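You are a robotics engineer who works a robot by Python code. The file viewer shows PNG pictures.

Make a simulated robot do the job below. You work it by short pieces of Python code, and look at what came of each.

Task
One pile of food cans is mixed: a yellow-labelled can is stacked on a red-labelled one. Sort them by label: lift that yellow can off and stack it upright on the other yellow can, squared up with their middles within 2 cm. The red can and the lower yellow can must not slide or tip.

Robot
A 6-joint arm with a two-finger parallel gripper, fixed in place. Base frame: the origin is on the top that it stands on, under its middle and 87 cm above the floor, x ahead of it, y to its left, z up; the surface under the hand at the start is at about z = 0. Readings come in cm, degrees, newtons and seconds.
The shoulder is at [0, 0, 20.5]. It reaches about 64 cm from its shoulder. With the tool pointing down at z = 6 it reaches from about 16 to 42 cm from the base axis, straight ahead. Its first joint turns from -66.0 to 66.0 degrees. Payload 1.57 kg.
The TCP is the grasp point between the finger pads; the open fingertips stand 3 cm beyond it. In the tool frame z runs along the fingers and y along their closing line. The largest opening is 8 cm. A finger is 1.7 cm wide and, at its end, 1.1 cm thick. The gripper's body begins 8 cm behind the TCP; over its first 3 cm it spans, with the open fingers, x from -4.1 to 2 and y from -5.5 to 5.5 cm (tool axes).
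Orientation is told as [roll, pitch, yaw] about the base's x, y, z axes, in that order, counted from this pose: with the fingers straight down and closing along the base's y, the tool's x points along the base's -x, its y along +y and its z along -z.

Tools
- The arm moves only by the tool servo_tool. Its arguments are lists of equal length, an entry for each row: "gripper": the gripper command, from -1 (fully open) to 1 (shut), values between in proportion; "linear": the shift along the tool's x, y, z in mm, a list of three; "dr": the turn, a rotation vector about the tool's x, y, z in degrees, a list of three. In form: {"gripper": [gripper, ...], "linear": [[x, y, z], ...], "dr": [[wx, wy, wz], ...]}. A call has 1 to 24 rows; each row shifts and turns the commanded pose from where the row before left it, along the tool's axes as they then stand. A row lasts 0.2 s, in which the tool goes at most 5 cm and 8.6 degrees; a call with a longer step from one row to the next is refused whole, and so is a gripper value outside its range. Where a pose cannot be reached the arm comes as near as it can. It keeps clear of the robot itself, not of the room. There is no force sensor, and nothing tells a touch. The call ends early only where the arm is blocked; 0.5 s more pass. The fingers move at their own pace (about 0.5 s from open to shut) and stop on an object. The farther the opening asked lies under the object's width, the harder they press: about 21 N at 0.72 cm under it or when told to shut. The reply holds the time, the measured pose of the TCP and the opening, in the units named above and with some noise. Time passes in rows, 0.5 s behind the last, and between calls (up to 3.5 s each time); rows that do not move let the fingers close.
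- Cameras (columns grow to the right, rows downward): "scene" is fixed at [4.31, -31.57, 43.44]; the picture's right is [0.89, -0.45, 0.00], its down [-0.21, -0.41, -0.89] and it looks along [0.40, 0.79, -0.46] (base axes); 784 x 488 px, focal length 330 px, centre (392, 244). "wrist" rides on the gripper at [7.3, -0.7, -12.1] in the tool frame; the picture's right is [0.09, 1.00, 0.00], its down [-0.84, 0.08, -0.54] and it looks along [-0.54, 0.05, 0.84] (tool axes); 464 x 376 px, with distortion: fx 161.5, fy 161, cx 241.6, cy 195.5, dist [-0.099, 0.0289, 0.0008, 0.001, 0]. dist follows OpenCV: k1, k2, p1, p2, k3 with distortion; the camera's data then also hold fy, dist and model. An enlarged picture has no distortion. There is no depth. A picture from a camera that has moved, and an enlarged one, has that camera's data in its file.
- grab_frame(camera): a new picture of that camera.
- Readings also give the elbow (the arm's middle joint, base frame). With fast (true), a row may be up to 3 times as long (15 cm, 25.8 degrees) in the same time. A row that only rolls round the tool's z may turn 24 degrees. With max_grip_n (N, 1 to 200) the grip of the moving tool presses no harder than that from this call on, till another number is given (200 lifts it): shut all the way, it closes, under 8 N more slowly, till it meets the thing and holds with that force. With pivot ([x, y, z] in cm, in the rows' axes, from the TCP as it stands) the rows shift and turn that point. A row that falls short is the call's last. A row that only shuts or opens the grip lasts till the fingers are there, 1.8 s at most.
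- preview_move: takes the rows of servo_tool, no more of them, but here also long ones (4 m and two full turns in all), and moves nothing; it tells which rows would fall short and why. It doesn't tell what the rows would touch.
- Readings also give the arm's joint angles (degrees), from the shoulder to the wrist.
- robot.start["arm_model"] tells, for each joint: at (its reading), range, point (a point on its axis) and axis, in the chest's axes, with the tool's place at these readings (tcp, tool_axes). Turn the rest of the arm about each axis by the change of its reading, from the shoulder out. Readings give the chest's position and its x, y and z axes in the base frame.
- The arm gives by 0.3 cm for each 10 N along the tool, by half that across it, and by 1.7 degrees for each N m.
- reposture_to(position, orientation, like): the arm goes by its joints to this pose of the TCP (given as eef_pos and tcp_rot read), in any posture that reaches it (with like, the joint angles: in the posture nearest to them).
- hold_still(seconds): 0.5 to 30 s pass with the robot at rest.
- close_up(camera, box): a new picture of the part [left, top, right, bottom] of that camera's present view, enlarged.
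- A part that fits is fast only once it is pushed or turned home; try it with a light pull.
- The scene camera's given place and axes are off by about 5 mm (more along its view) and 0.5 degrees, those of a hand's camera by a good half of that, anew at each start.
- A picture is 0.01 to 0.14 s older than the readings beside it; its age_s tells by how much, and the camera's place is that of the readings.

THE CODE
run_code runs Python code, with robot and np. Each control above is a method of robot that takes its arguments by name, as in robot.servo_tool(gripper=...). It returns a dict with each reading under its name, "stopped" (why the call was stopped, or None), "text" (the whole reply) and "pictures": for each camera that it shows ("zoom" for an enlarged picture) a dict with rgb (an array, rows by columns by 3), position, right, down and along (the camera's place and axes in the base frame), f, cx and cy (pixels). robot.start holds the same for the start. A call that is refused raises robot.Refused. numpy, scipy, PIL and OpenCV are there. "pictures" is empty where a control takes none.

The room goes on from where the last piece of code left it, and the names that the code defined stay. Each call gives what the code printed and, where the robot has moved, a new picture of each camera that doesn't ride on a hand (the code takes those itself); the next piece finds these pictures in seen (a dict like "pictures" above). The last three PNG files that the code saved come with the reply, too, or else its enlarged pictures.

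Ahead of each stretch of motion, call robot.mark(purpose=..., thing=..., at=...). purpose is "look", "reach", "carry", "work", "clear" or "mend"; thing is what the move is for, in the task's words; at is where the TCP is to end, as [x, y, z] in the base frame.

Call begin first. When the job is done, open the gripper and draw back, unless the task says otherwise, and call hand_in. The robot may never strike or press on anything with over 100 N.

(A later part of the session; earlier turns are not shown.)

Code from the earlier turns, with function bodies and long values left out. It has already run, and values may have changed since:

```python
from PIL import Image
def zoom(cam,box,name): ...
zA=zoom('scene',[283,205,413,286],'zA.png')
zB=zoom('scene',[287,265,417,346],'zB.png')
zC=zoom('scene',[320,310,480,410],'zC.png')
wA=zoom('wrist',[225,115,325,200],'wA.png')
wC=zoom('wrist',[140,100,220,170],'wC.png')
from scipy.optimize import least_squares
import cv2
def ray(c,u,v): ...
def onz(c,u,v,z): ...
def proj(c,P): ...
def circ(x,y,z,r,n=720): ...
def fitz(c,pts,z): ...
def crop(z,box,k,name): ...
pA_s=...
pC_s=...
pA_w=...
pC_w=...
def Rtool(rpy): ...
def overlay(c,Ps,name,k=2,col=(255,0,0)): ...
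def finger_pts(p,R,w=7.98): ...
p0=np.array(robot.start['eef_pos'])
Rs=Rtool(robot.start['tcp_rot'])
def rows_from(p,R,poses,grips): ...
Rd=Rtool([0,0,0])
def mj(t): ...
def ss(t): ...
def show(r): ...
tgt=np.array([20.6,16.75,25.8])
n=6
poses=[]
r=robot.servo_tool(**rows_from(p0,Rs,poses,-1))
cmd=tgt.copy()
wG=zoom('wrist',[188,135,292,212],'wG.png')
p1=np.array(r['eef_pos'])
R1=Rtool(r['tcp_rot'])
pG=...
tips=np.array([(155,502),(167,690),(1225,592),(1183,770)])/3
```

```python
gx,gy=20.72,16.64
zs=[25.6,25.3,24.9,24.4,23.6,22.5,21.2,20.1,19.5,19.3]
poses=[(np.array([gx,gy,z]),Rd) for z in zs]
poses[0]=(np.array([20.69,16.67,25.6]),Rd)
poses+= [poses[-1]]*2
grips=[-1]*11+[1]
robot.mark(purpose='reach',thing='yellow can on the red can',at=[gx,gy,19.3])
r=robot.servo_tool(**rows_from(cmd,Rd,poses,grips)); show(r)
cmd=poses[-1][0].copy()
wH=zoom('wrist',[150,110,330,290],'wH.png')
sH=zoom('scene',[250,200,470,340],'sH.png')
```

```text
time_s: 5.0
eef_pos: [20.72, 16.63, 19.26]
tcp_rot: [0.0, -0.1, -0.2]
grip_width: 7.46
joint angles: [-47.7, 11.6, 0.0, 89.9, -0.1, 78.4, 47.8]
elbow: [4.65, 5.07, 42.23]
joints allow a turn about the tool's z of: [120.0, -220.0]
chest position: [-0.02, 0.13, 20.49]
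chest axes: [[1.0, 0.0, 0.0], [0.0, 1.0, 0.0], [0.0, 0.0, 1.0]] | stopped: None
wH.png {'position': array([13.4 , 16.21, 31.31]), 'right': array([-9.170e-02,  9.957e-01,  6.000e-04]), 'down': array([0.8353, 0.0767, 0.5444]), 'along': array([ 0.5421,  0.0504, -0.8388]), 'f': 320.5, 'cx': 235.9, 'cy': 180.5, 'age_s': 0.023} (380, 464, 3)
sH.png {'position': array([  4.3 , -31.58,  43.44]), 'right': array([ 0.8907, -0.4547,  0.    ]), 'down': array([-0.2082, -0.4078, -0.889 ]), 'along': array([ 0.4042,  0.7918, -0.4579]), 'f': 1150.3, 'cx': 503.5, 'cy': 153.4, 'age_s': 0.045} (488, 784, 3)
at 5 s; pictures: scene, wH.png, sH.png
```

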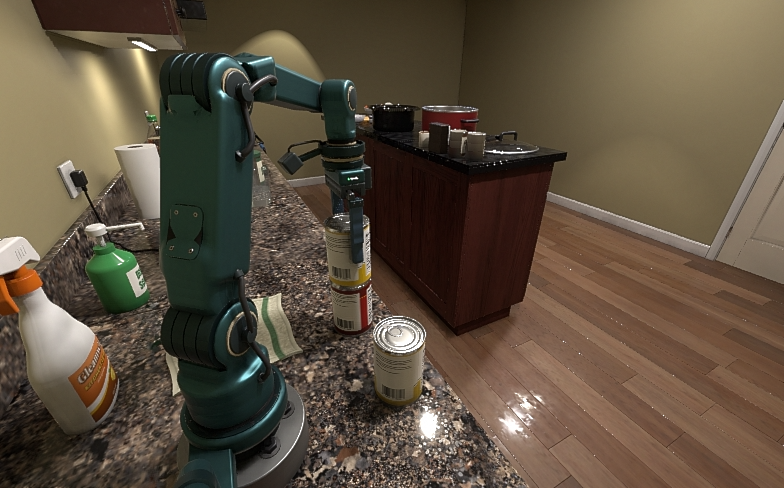

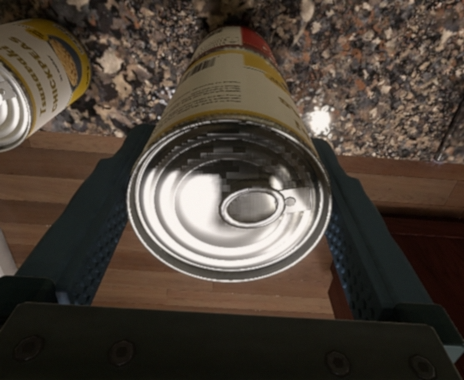

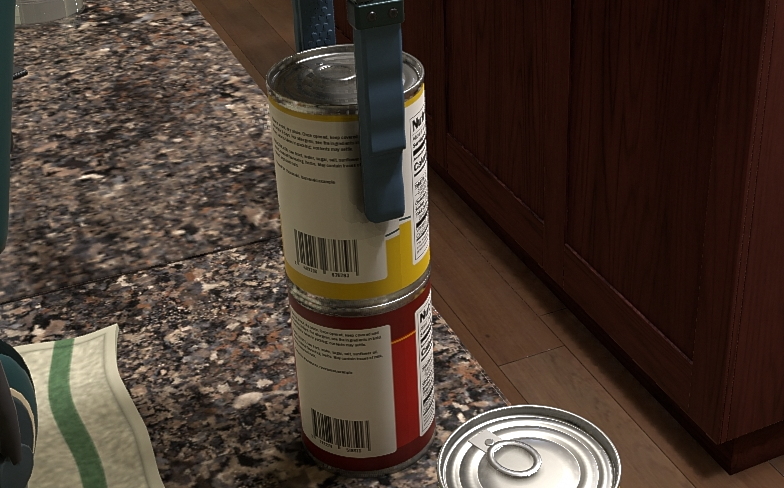

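```python
px,py=21.62,-0.42
pts=[(gx,gy,19.7),(gx,gy,20.7),(gx,gy,21.9)]
n=11
for i in range(1,n+1):
    a=ss(i/n)
    z=np.interp(i,[1,2,3,6,8,9,10,11],[22.7,23.1,23.2,23.2,22.8,22.3,21.7,21.2])
    pts.append((gx+(px-gx)*a,gy+(py-gy)*a,z))
pts.append((px,py,20.8))
poses=[(np.array(q),Rd) for q in pts]
robot.mark(purpose='carry',thing='yellow can',at=[px,py,20.8])
r=robot.servo_tool(**rows_from(cmd,Rd,poses,1)); show(r)
cmd=poses[-1][0].copy()
wI=zoom('wrist',[170,90,310,230],'wI.png')
sI=zoom('scene',[270,240,530,415],'sI.png')
```

```text
time_s: 8.5
eef_pos: [21.5, -0.27, 20.8]
tcp_rot: [0.0, -0.1, -0.1]
grip_width: 7.46
joint angles: [-9.8, -1.4, 0.0, 101.2, 0.0, 80.0, 9.8]
elbow: [2.05, 0.24, 43.27]
joints allow a turn about the tool's z of: [160.0, -180.0]
chest position: [-0.02, 0.13, 20.49]
chest axes: [[1.0, 0.0, 0.0], [0.0, 1.0, 0.0], [0.0, 0.0, 1.0]] | stopped: None
wI.png {'position': array([14.35, -0.92, 32.97]), 'right': array([-9.150e-02,  9.958e-01,  6.000e-04]), 'down': array([0.8353, 0.0765, 0.5444]), 'along': array([ 0.5421,  0.0504, -0.8388]), 'f': 415.5, 'cx': 236.8, 'cy': 289.0, 'age_s': 0.043} (380, 464, 3)
sI.png {'position': array([  4.3 , -31.58,  43.44]), 'right': array([ 0.8907, -0.4547,  0.    ]), 'down': array([-0.2082, -0.4078, -0.889 ]), 'along': array([ 0.4042,  0.7918, -0.4579]), 'f': 920.2, 'cx': 369.7, 'cy': 11.2, 'age_s': 0.033} (488, 784, 3)
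at 8 s; pictures: scene, wI.png, sI.png
```

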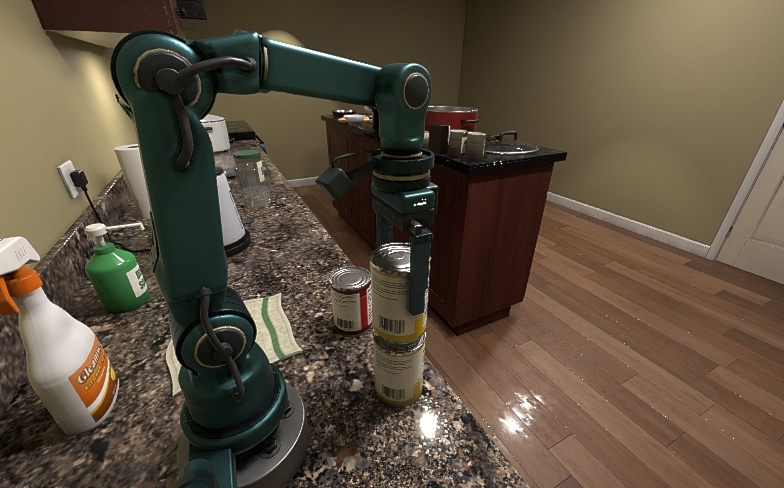

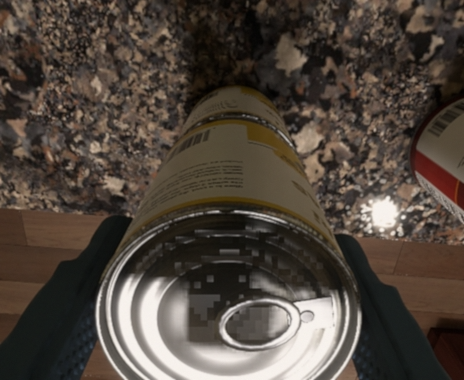

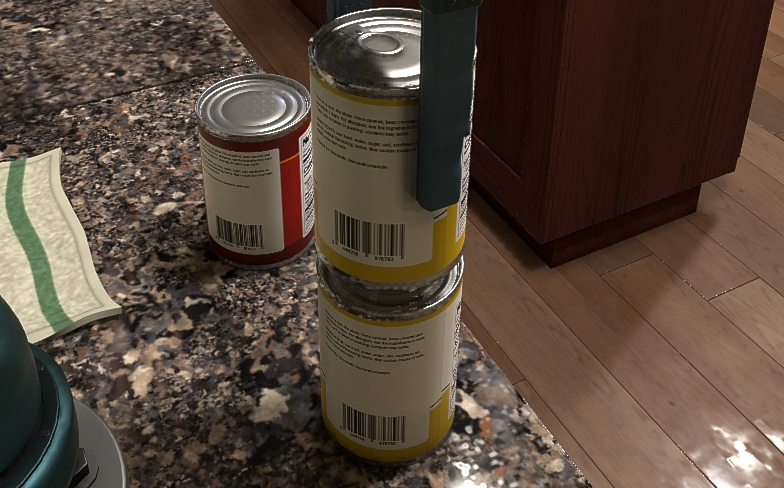

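```python
sJ=zoom('scene',[335,295,465,376],'sJ.png')
crop(sJ,(210,130,570,400),4,'c1.png')
wJ=zoom('wrist',[210,108,275,160],'wJ.png')
crop(wJ,(0,0,464,380),3,'c2.png')
sK=zoom('scene',[335,235,465,316],'sK.png')
crop(sK,(200,30,590,250),3,'c3.png')
```

```text
sJ.png {'position': array([  4.3 , -31.58,  43.44]), 'right': array([ 0.8907, -0.4547,  0.    ]), 'down': array([-0.2082, -0.4078, -0.889 ]), 'along': array([ 0.4042,  0.7918, -0.4579]), 'f': 1988.1, 'cx': 343.8, 'cy': -307.3, 'age_s': 0.033} (488, 784, 3)
wJ.png {'position': array([14.35, -0.92, 32.97]), 'right': array([-9.150e-02,  9.958e-01,  6.000e-04]), 'down': array([0.8353, 0.0765, 0.5444]), 'along': array([ 0.5421,  0.0504, -0.8388]), 'f': 1116.6, 'cx': 226.0, 'cy': 627.4, 'age_s': 0.043} (380, 464, 3)
sK.png {'position': array([  4.3 , -31.58,  43.44]), 'right': array([ 0.8907, -0.4547,  0.    ]), 'down': array([-0.2082, -0.4078, -0.889 ]), 'along': array([ 0.4042,  0.7918, -0.4579]), 'f': 1988.1, 'cx': 343.8, 'cy': 54.2, 'age_s': 0.033} (488, 784, 3)
at 8 s; pictures: c2.png, sK.png, c3.png
```

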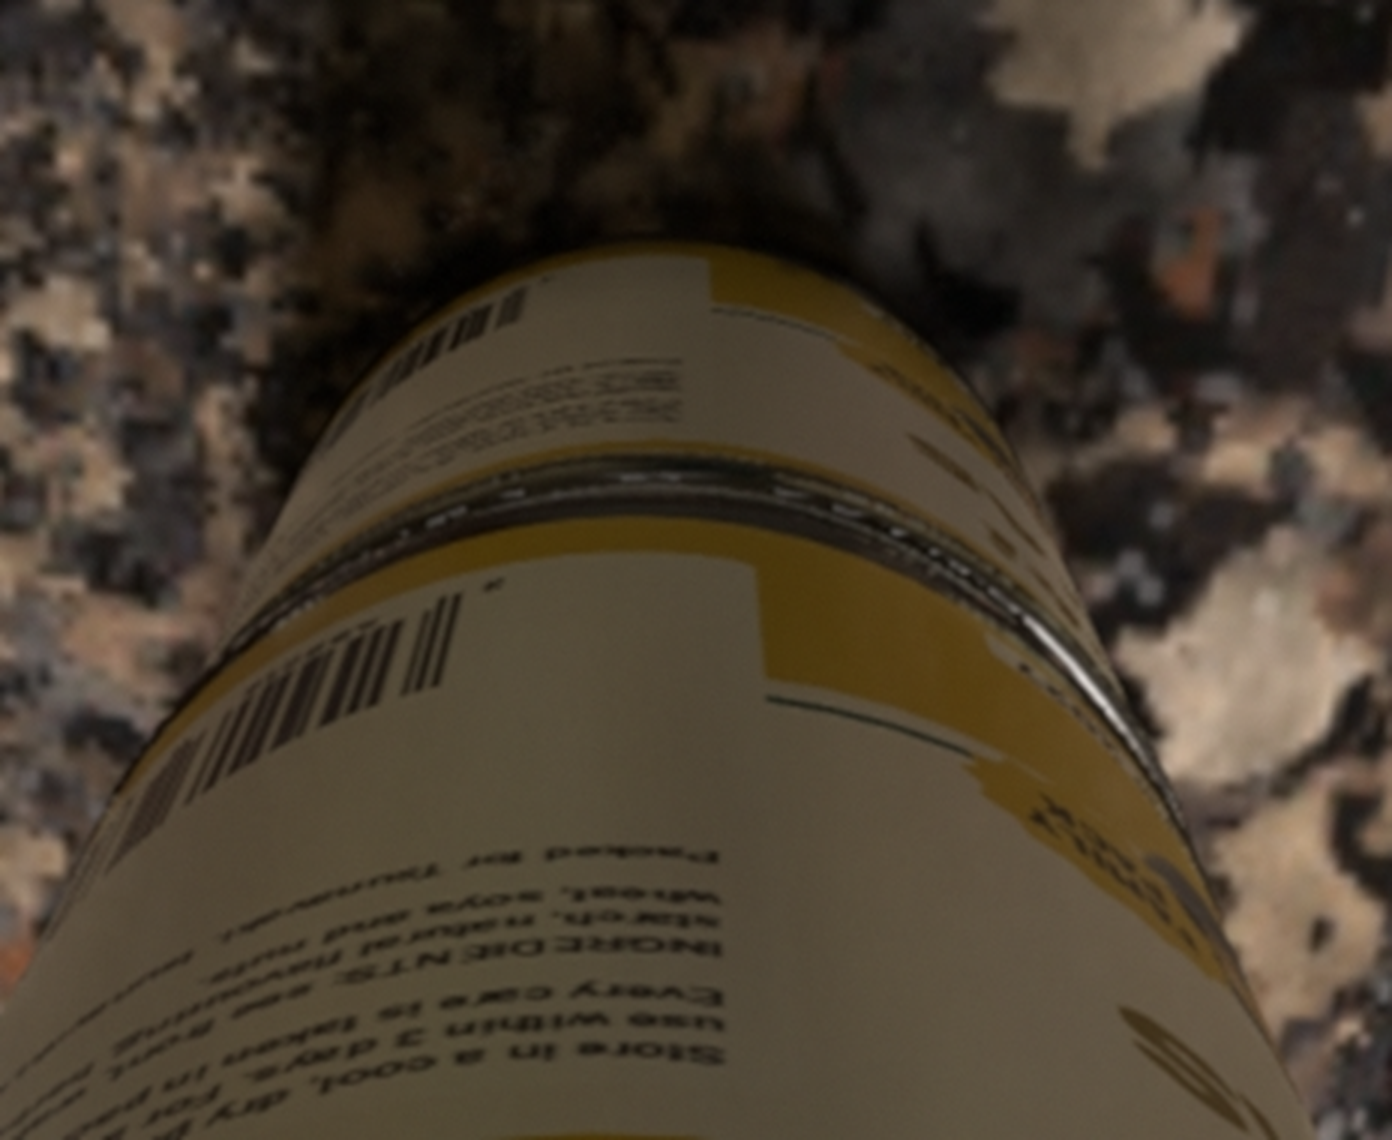

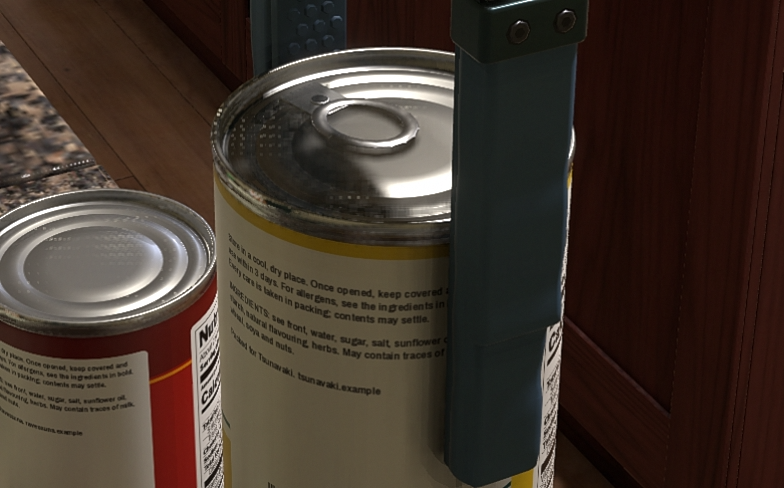

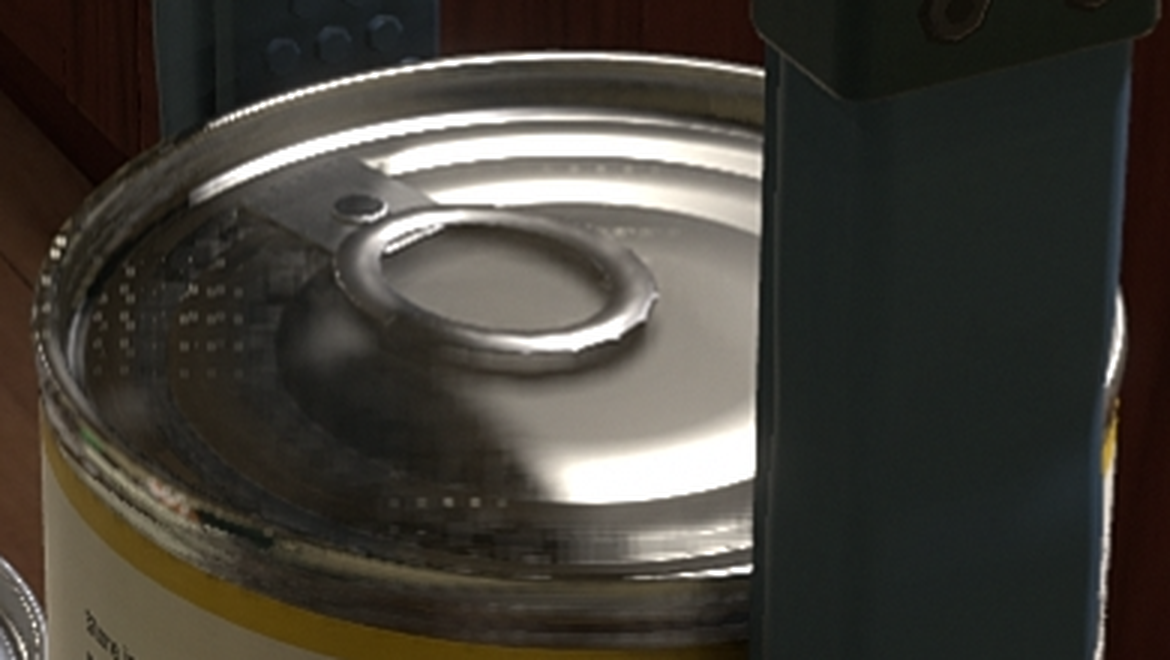

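View /workdir/runs/start0/c1.png

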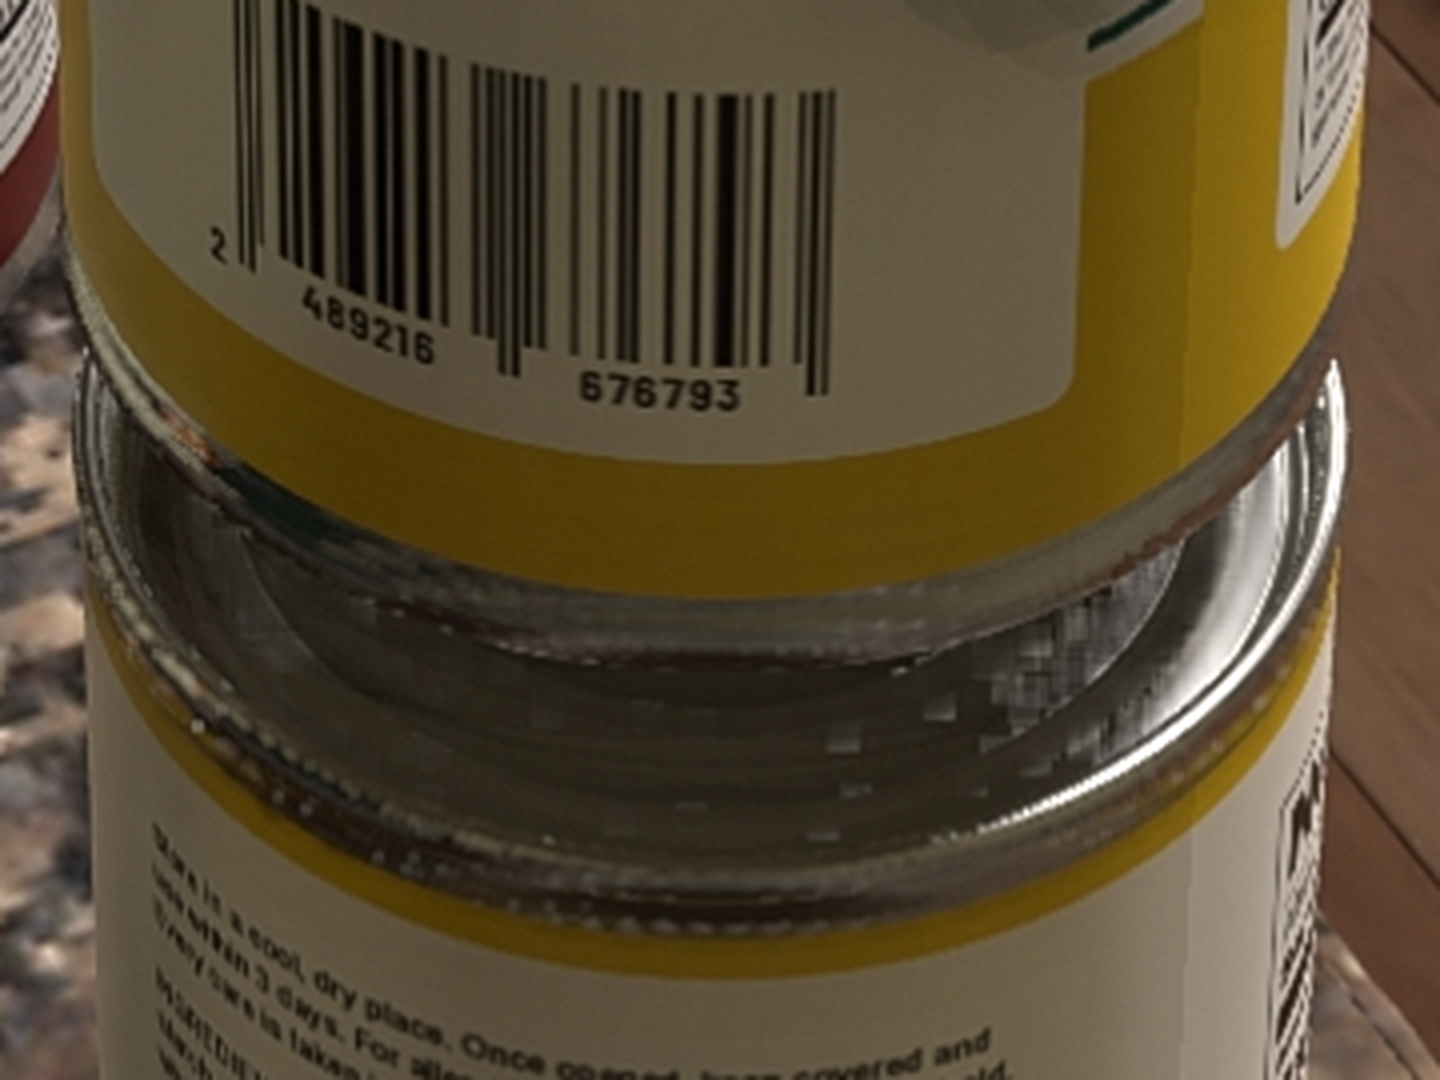

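```python
up_s=np.array([(64,205),(90,295),(160,395),(260,480),(400,547),(560,587),(720,599),(900,582),(1060,532),(1190,455),(1290,360),(1345,265)])/4+[210,130]
lo_s=np.array([(88,560),(130,665),(210,765),(330,848),(480,906),(620,931),(740,937),(900,916),(1060,860),(1190,775),(1280,680),(1335,570)])/4+[210,130]
up_w=np.array([(125,792),(200,697),(320,604),(450,547),(560,522),(660,515),(780,529),(900,574),(1010,640),(1100,725),(1160,808)])/3
lo_w=np.array([(230,640),(300,572),(400,510),(520,470),(660,455),(790,468),(900,507),(1000,570),(1080,645)])/3
def fit3(obs,r=3.73,x0=(21.5,-0.3,11)):
    def f(p):
        out=[]
        for c,pts in obs:
            P=np.array([onz(c,u,v,p[2]) for u,v in pts])[:,:2]
            out+=list(np.linalg.norm(P-p[:2],axis=1)-r)
        return out
    s=least_squares(f,x0);return s.x.round(2),np.abs(s.fun).max().round(3)
print('joint up',fit3([(sJ,up_s),(wJ,up_w)]),'lo',fit3([(sJ,lo_s),(wJ,lo_w)]))
print('scene up',fit3([(sJ,up_s)]),'lo',fit3([(sJ,lo_s)]))
# junction of the first stack, for the label-to-label distance when standing
crop(zB,(240,40,530,180),4,'c1.png')
pR_top=np.array([(0,212),(40,196),(100,188),(150,194),(195,215),(216,250),(205,285),(160,310),(100,322),(40,320),(0,310)])
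for z in (10.5,10.75,11): print(z,fitz(sK,pR_top,z),fitz(zC,pC_s,z))
```

```text
joint up (array([21.7 , -0.26, 12.8 ]), np.float64(0.277)) lo (array([21.78, -0.11, 10.17]), np.float64(0.309))
scene up (array([21.43, -0.16, 12.81]), np.float64(0.03)) lo (array([21.5 , -0.07, 10.25]), np.float64(0.04))
10.5 (array([20.58, 17.17,  3.8 ]), np.float64(0.18)) (array([21.62,  0.09,  3.71]), np.float64(0.11))
10.75 (array([20.45, 16.8 ,  3.77]), np.float64(0.18)) (array([21.49, -0.15,  3.68]), np.float64(0.11))
11 (array([20.33, 16.43,  3.74]), np.float64(0.18)) (array([21.36, -0.39,  3.65]), np.float64(0.11))
at 8 s; pictures: c1.png
```

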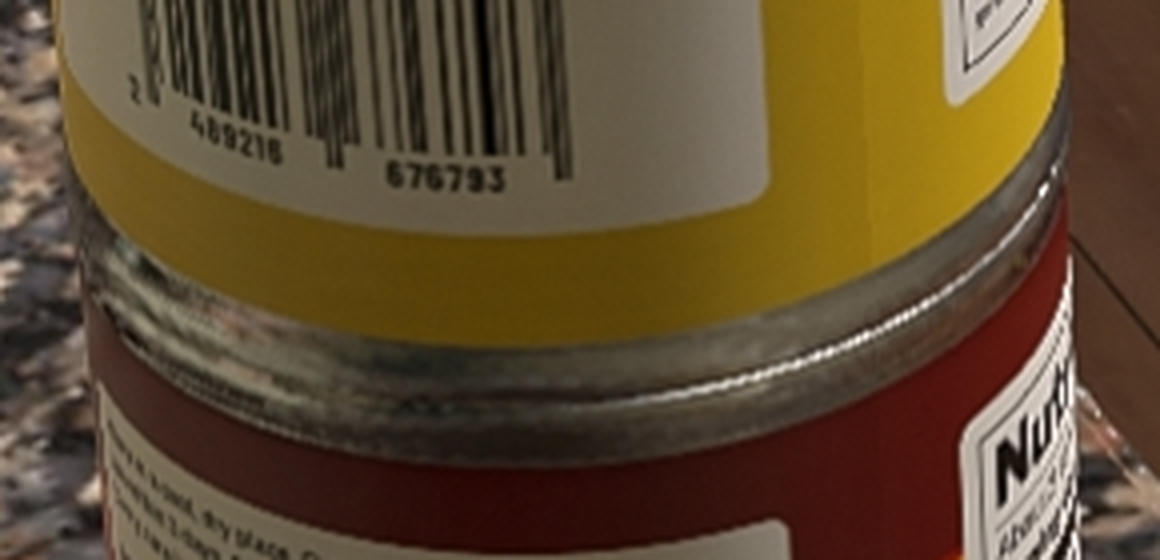

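```python
fx,fy=21.62,-0.28
pts=[(fx,-0.34,20.45),(fx,fy,20.0),(fx,fy,19.62),(fx,fy,19.38),(fx,fy,19.24),(fx,fy,19.17)]
poses=[(np.array(q),Rd) for q in pts]
robot.mark(purpose='carry',thing='yellow can',at=[fx,fy,19.17])
r=robot.servo_tool(**rows_from(cmd,Rd,poses,1)); show(r)
cmd=poses[-1][0].copy()
sL=zoom('scene',[335,295,465,376],'sL.png')
wL=zoom('wrist',[210,108,275,160],'wL.png')
crop(sL,(210,130,570,400),3,'c1.png')
```

```text
time_s: 9.9
eef_pos: [21.56, -0.19, 19.38]
tcp_rot: [0.0, -0.1, -0.1]
grip_width: 7.46
joint angles: [-10.2, -1.0, 0.0, 105.4, 0.0, 75.5, 10.3]
elbow: [1.97, 0.54, 43.23]
joints allow a turn about the tool's z of: [160.0, -180.0]
chest position: [-0.02, 0.13, 20.49]
chest axes: [[1.0, 0.0, 0.0], [0.0, 1.0, 0.0], [0.0, 0.0, 1.0]] | stopped: None
sL.png {'position': array([  4.3 , -31.58,  43.44]), 'right': array([ 0.8907, -0.4547,  0.    ]), 'down': array([-0.2082, -0.4078, -0.889 ]), 'along': array([ 0.4042,  0.7918, -0.4579]), 'f': 1988.1, 'cx': 343.8, 'cy': -307.3, 'age_s': 0.051} (488, 784, 3)
wL.png {'position': array([14.36, -0.71, 31.23]), 'right': array([-0.0913,  0.9958,  0.0012]), 'down': array([0.8353, 0.0759, 0.5445]), 'along': array([ 0.5422,  0.0507, -0.8387]), 'f': 1116.6, 'cx': 226.0, 'cy': 627.4, 'age_s': 0.028} (380, 464, 3)
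at 10 s; pictures: scene, sL.png, wL.png, c1.png
```

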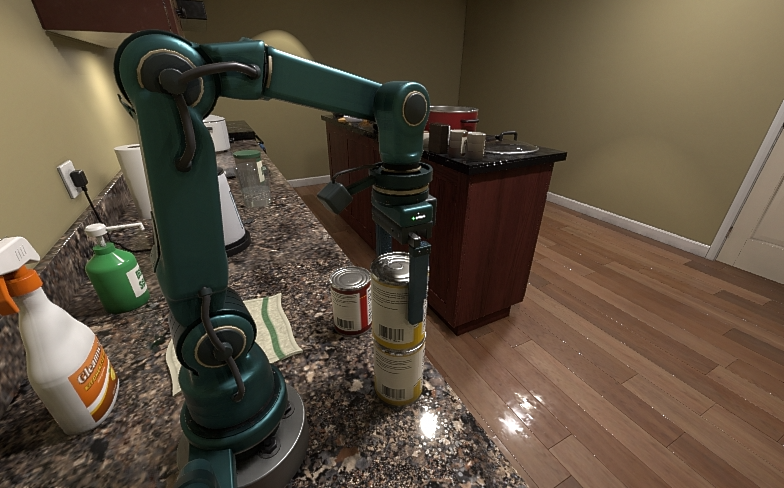

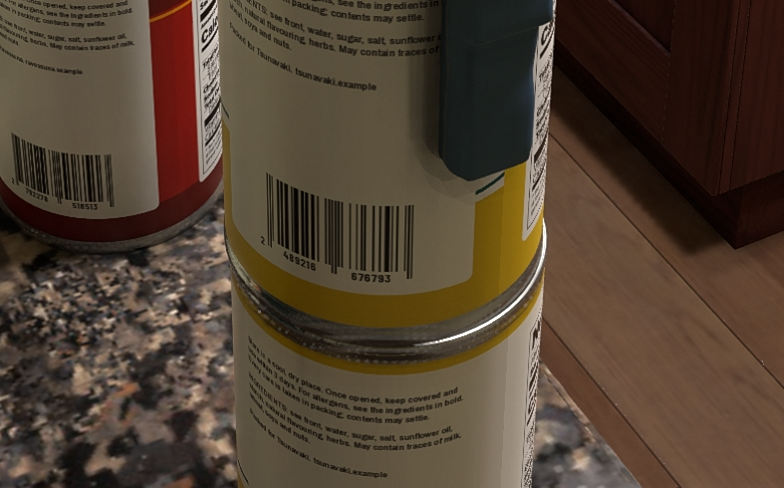

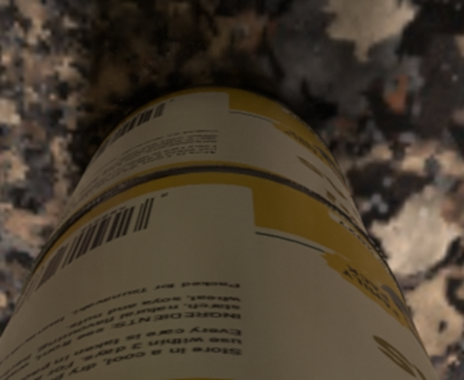

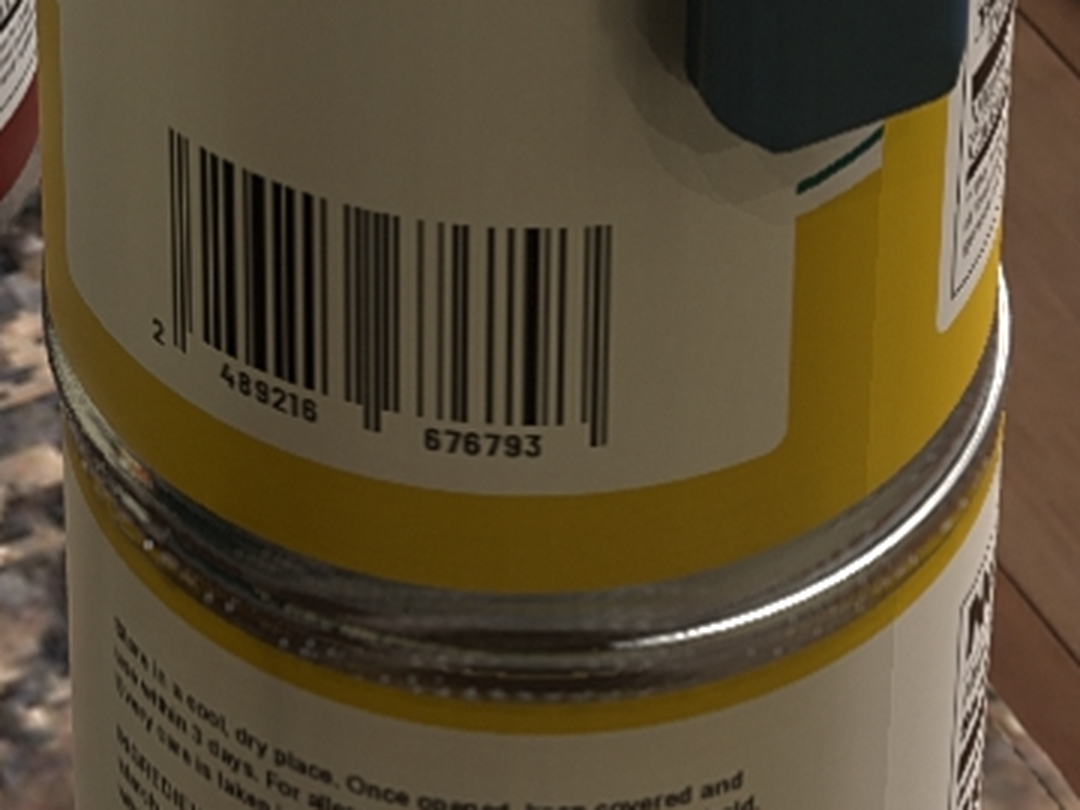

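```python
zs=[19.17,19.17,19.17,19.6,20.6,22.2,24.1,26.0,27.6,28.6,29.0]
poses=[(np.array([fx if i<3 else 21.6,fy if i<3 else -0.24,z]),Rd) for i,z in enumerate(zs)]
rows=rows_from(cmd,Rd,poses,-1)
print(robot.preview_move(**rows)['text'])
robot.mark(purpose='clear',thing='yellow can',at=[21.6,-0.24,29.0])
r=robot.servo_tool(**rows); show(r)
cmd=poses[-1][0].copy()
sM=zoom('scene',[270,215,530,415],'sM.png')
wM=zoom('wrist',[170,90,360,230],'wM.png')
```

```text
every row is in reach
time_s: 12.9
eef_pos: [21.6, -0.22, 29.03]
tcp_rot: [0.0, -0.1, -0.2]
grip_width: 8.01
joint angles: [-10.4, 2.0, 0.0, 72.7, 0.0, 105.1, 10.5]
elbow: [3.09, 0.61, 42.95]
joints allow a turn about the tool's z of: [160.0, -180.0]
chest position: [-0.02, 0.13, 20.49]
chest axes: [[1.0, 0.0, 0.0], [0.0, 1.0, 0.0], [0.0, 0.0, 1.0]] | stopped: None
sM.png {'position': array([  4.3 , -31.58,  43.44]), 'right': array([ 0.8907, -0.4547,  0.    ]), 'down': array([-0.2082, -0.4078, -0.889 ]), 'along': array([ 0.4042,  0.7918, -0.4579]), 'f': 805.2, 'cx': 372.5, 'cy': 70.8, 'age_s': 0.038} (488, 784, 3)
wM.png {'position': array([14.19, -0.8 , 41.1 ]), 'right': array([-0.0917,  0.9958, -0.0017]), 'down': array([0.8359, 0.0779, 0.5434]), 'along': array([ 0.5412,  0.0483, -0.8395]), 'f': 367.7, 'cx': 173.0, 'cy': 279.0, 'age_s': 0.048} (380, 464, 3)
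at 13 s; pictures: scene, sM.png, wM.png
```

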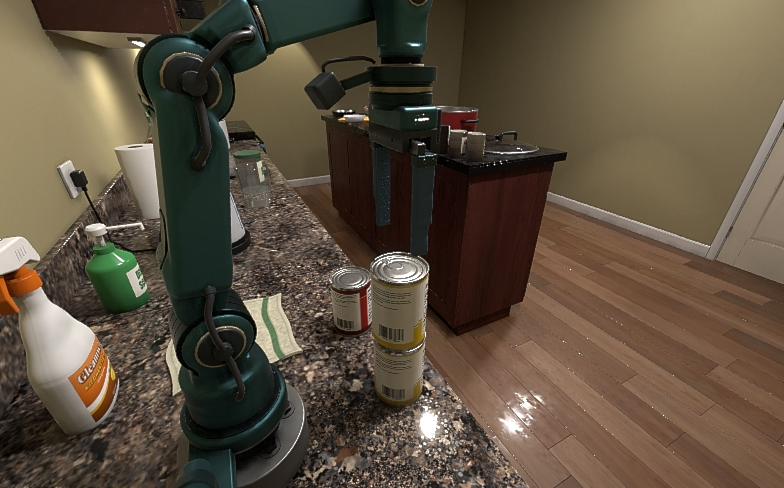

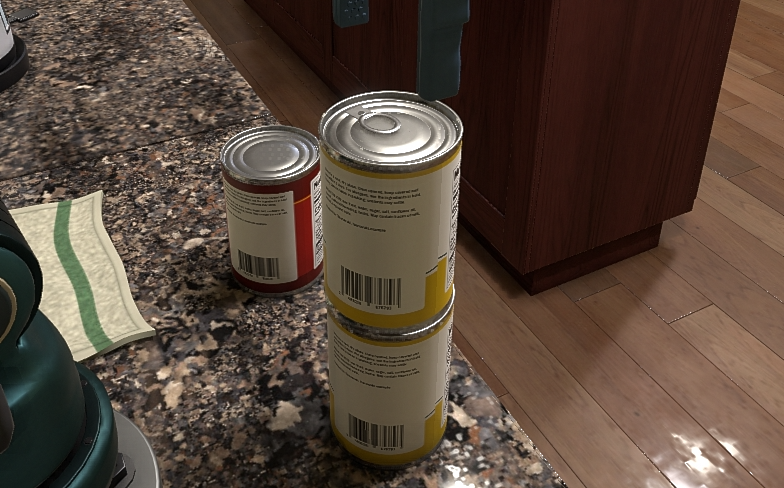

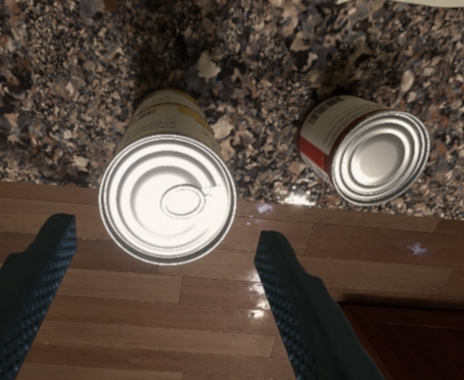

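```python
zB2=robot.close_up(camera='scene',box=[287,265,417,346])['pictures']['zoom']
zC2=robot.close_up(camera='scene',box=[320,310,480,410])['pictures']['zoom']
def shift(a,b,box):
    x0,y0,x1,y1=box
    g=lambda z:cv2.cvtColor(np.ascontiguousarray(z['rgb']),cv2.COLOR_RGB2GRAY)
    m=cv2.matchTemplate(g(b)[y0-20:y1+20,x0-20:x1+20],g(a)[y0:y1,x0:x1],cv2.TM_CCOEFF_NORMED)
    _,v,_,l=cv2.minMaxLoc(m);return l[0]-20,l[1]-20,round(v,2)
print('red shift px',shift(zB,zB2,(295,305,420,400)),'lower yellow shift px',shift(zC,zC2,(300,355,425,445)))
pT=np.array([(99,200),(108,163),(135,139),(168,134),(203,145),(228,172),(237,203),(228,236),(200,258),(168,265),(135,256),(110,233)])
print('top can (wrist)',fitz(wM,pT,21.85),' lower can at start (wrist)',fitz(wC,pC_w,10.95))
Image.fromarray(np.vstack([zC['rgb'],zC2['rgb']])).save('cmp.png')
```

```text
red shift px (0, 0, 0.98) lower yellow shift px (0, 0, 0.99)
top can (wrist) (array([21.84, -0.42,  3.79]), np.float64(0.13))  lower can at start (wrist) (array([21.88, -0.53,  3.74]), np.float64(0.12))
at 13 s; pictures: cmp.png
```

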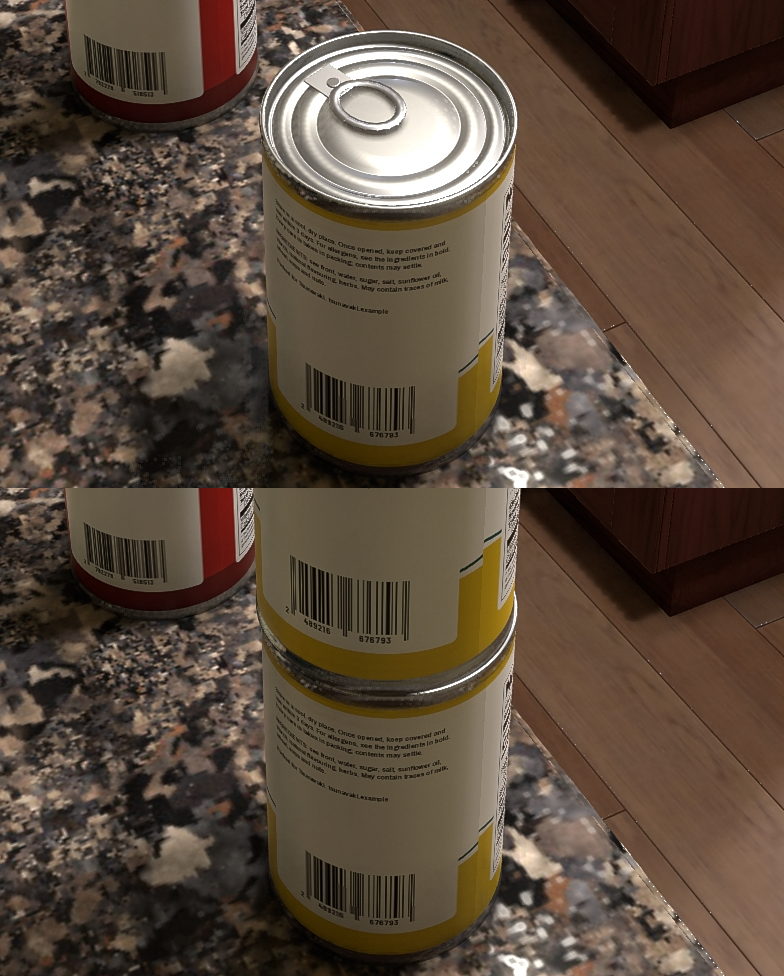

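Request:
hand_in()

```text
Handed in.
```

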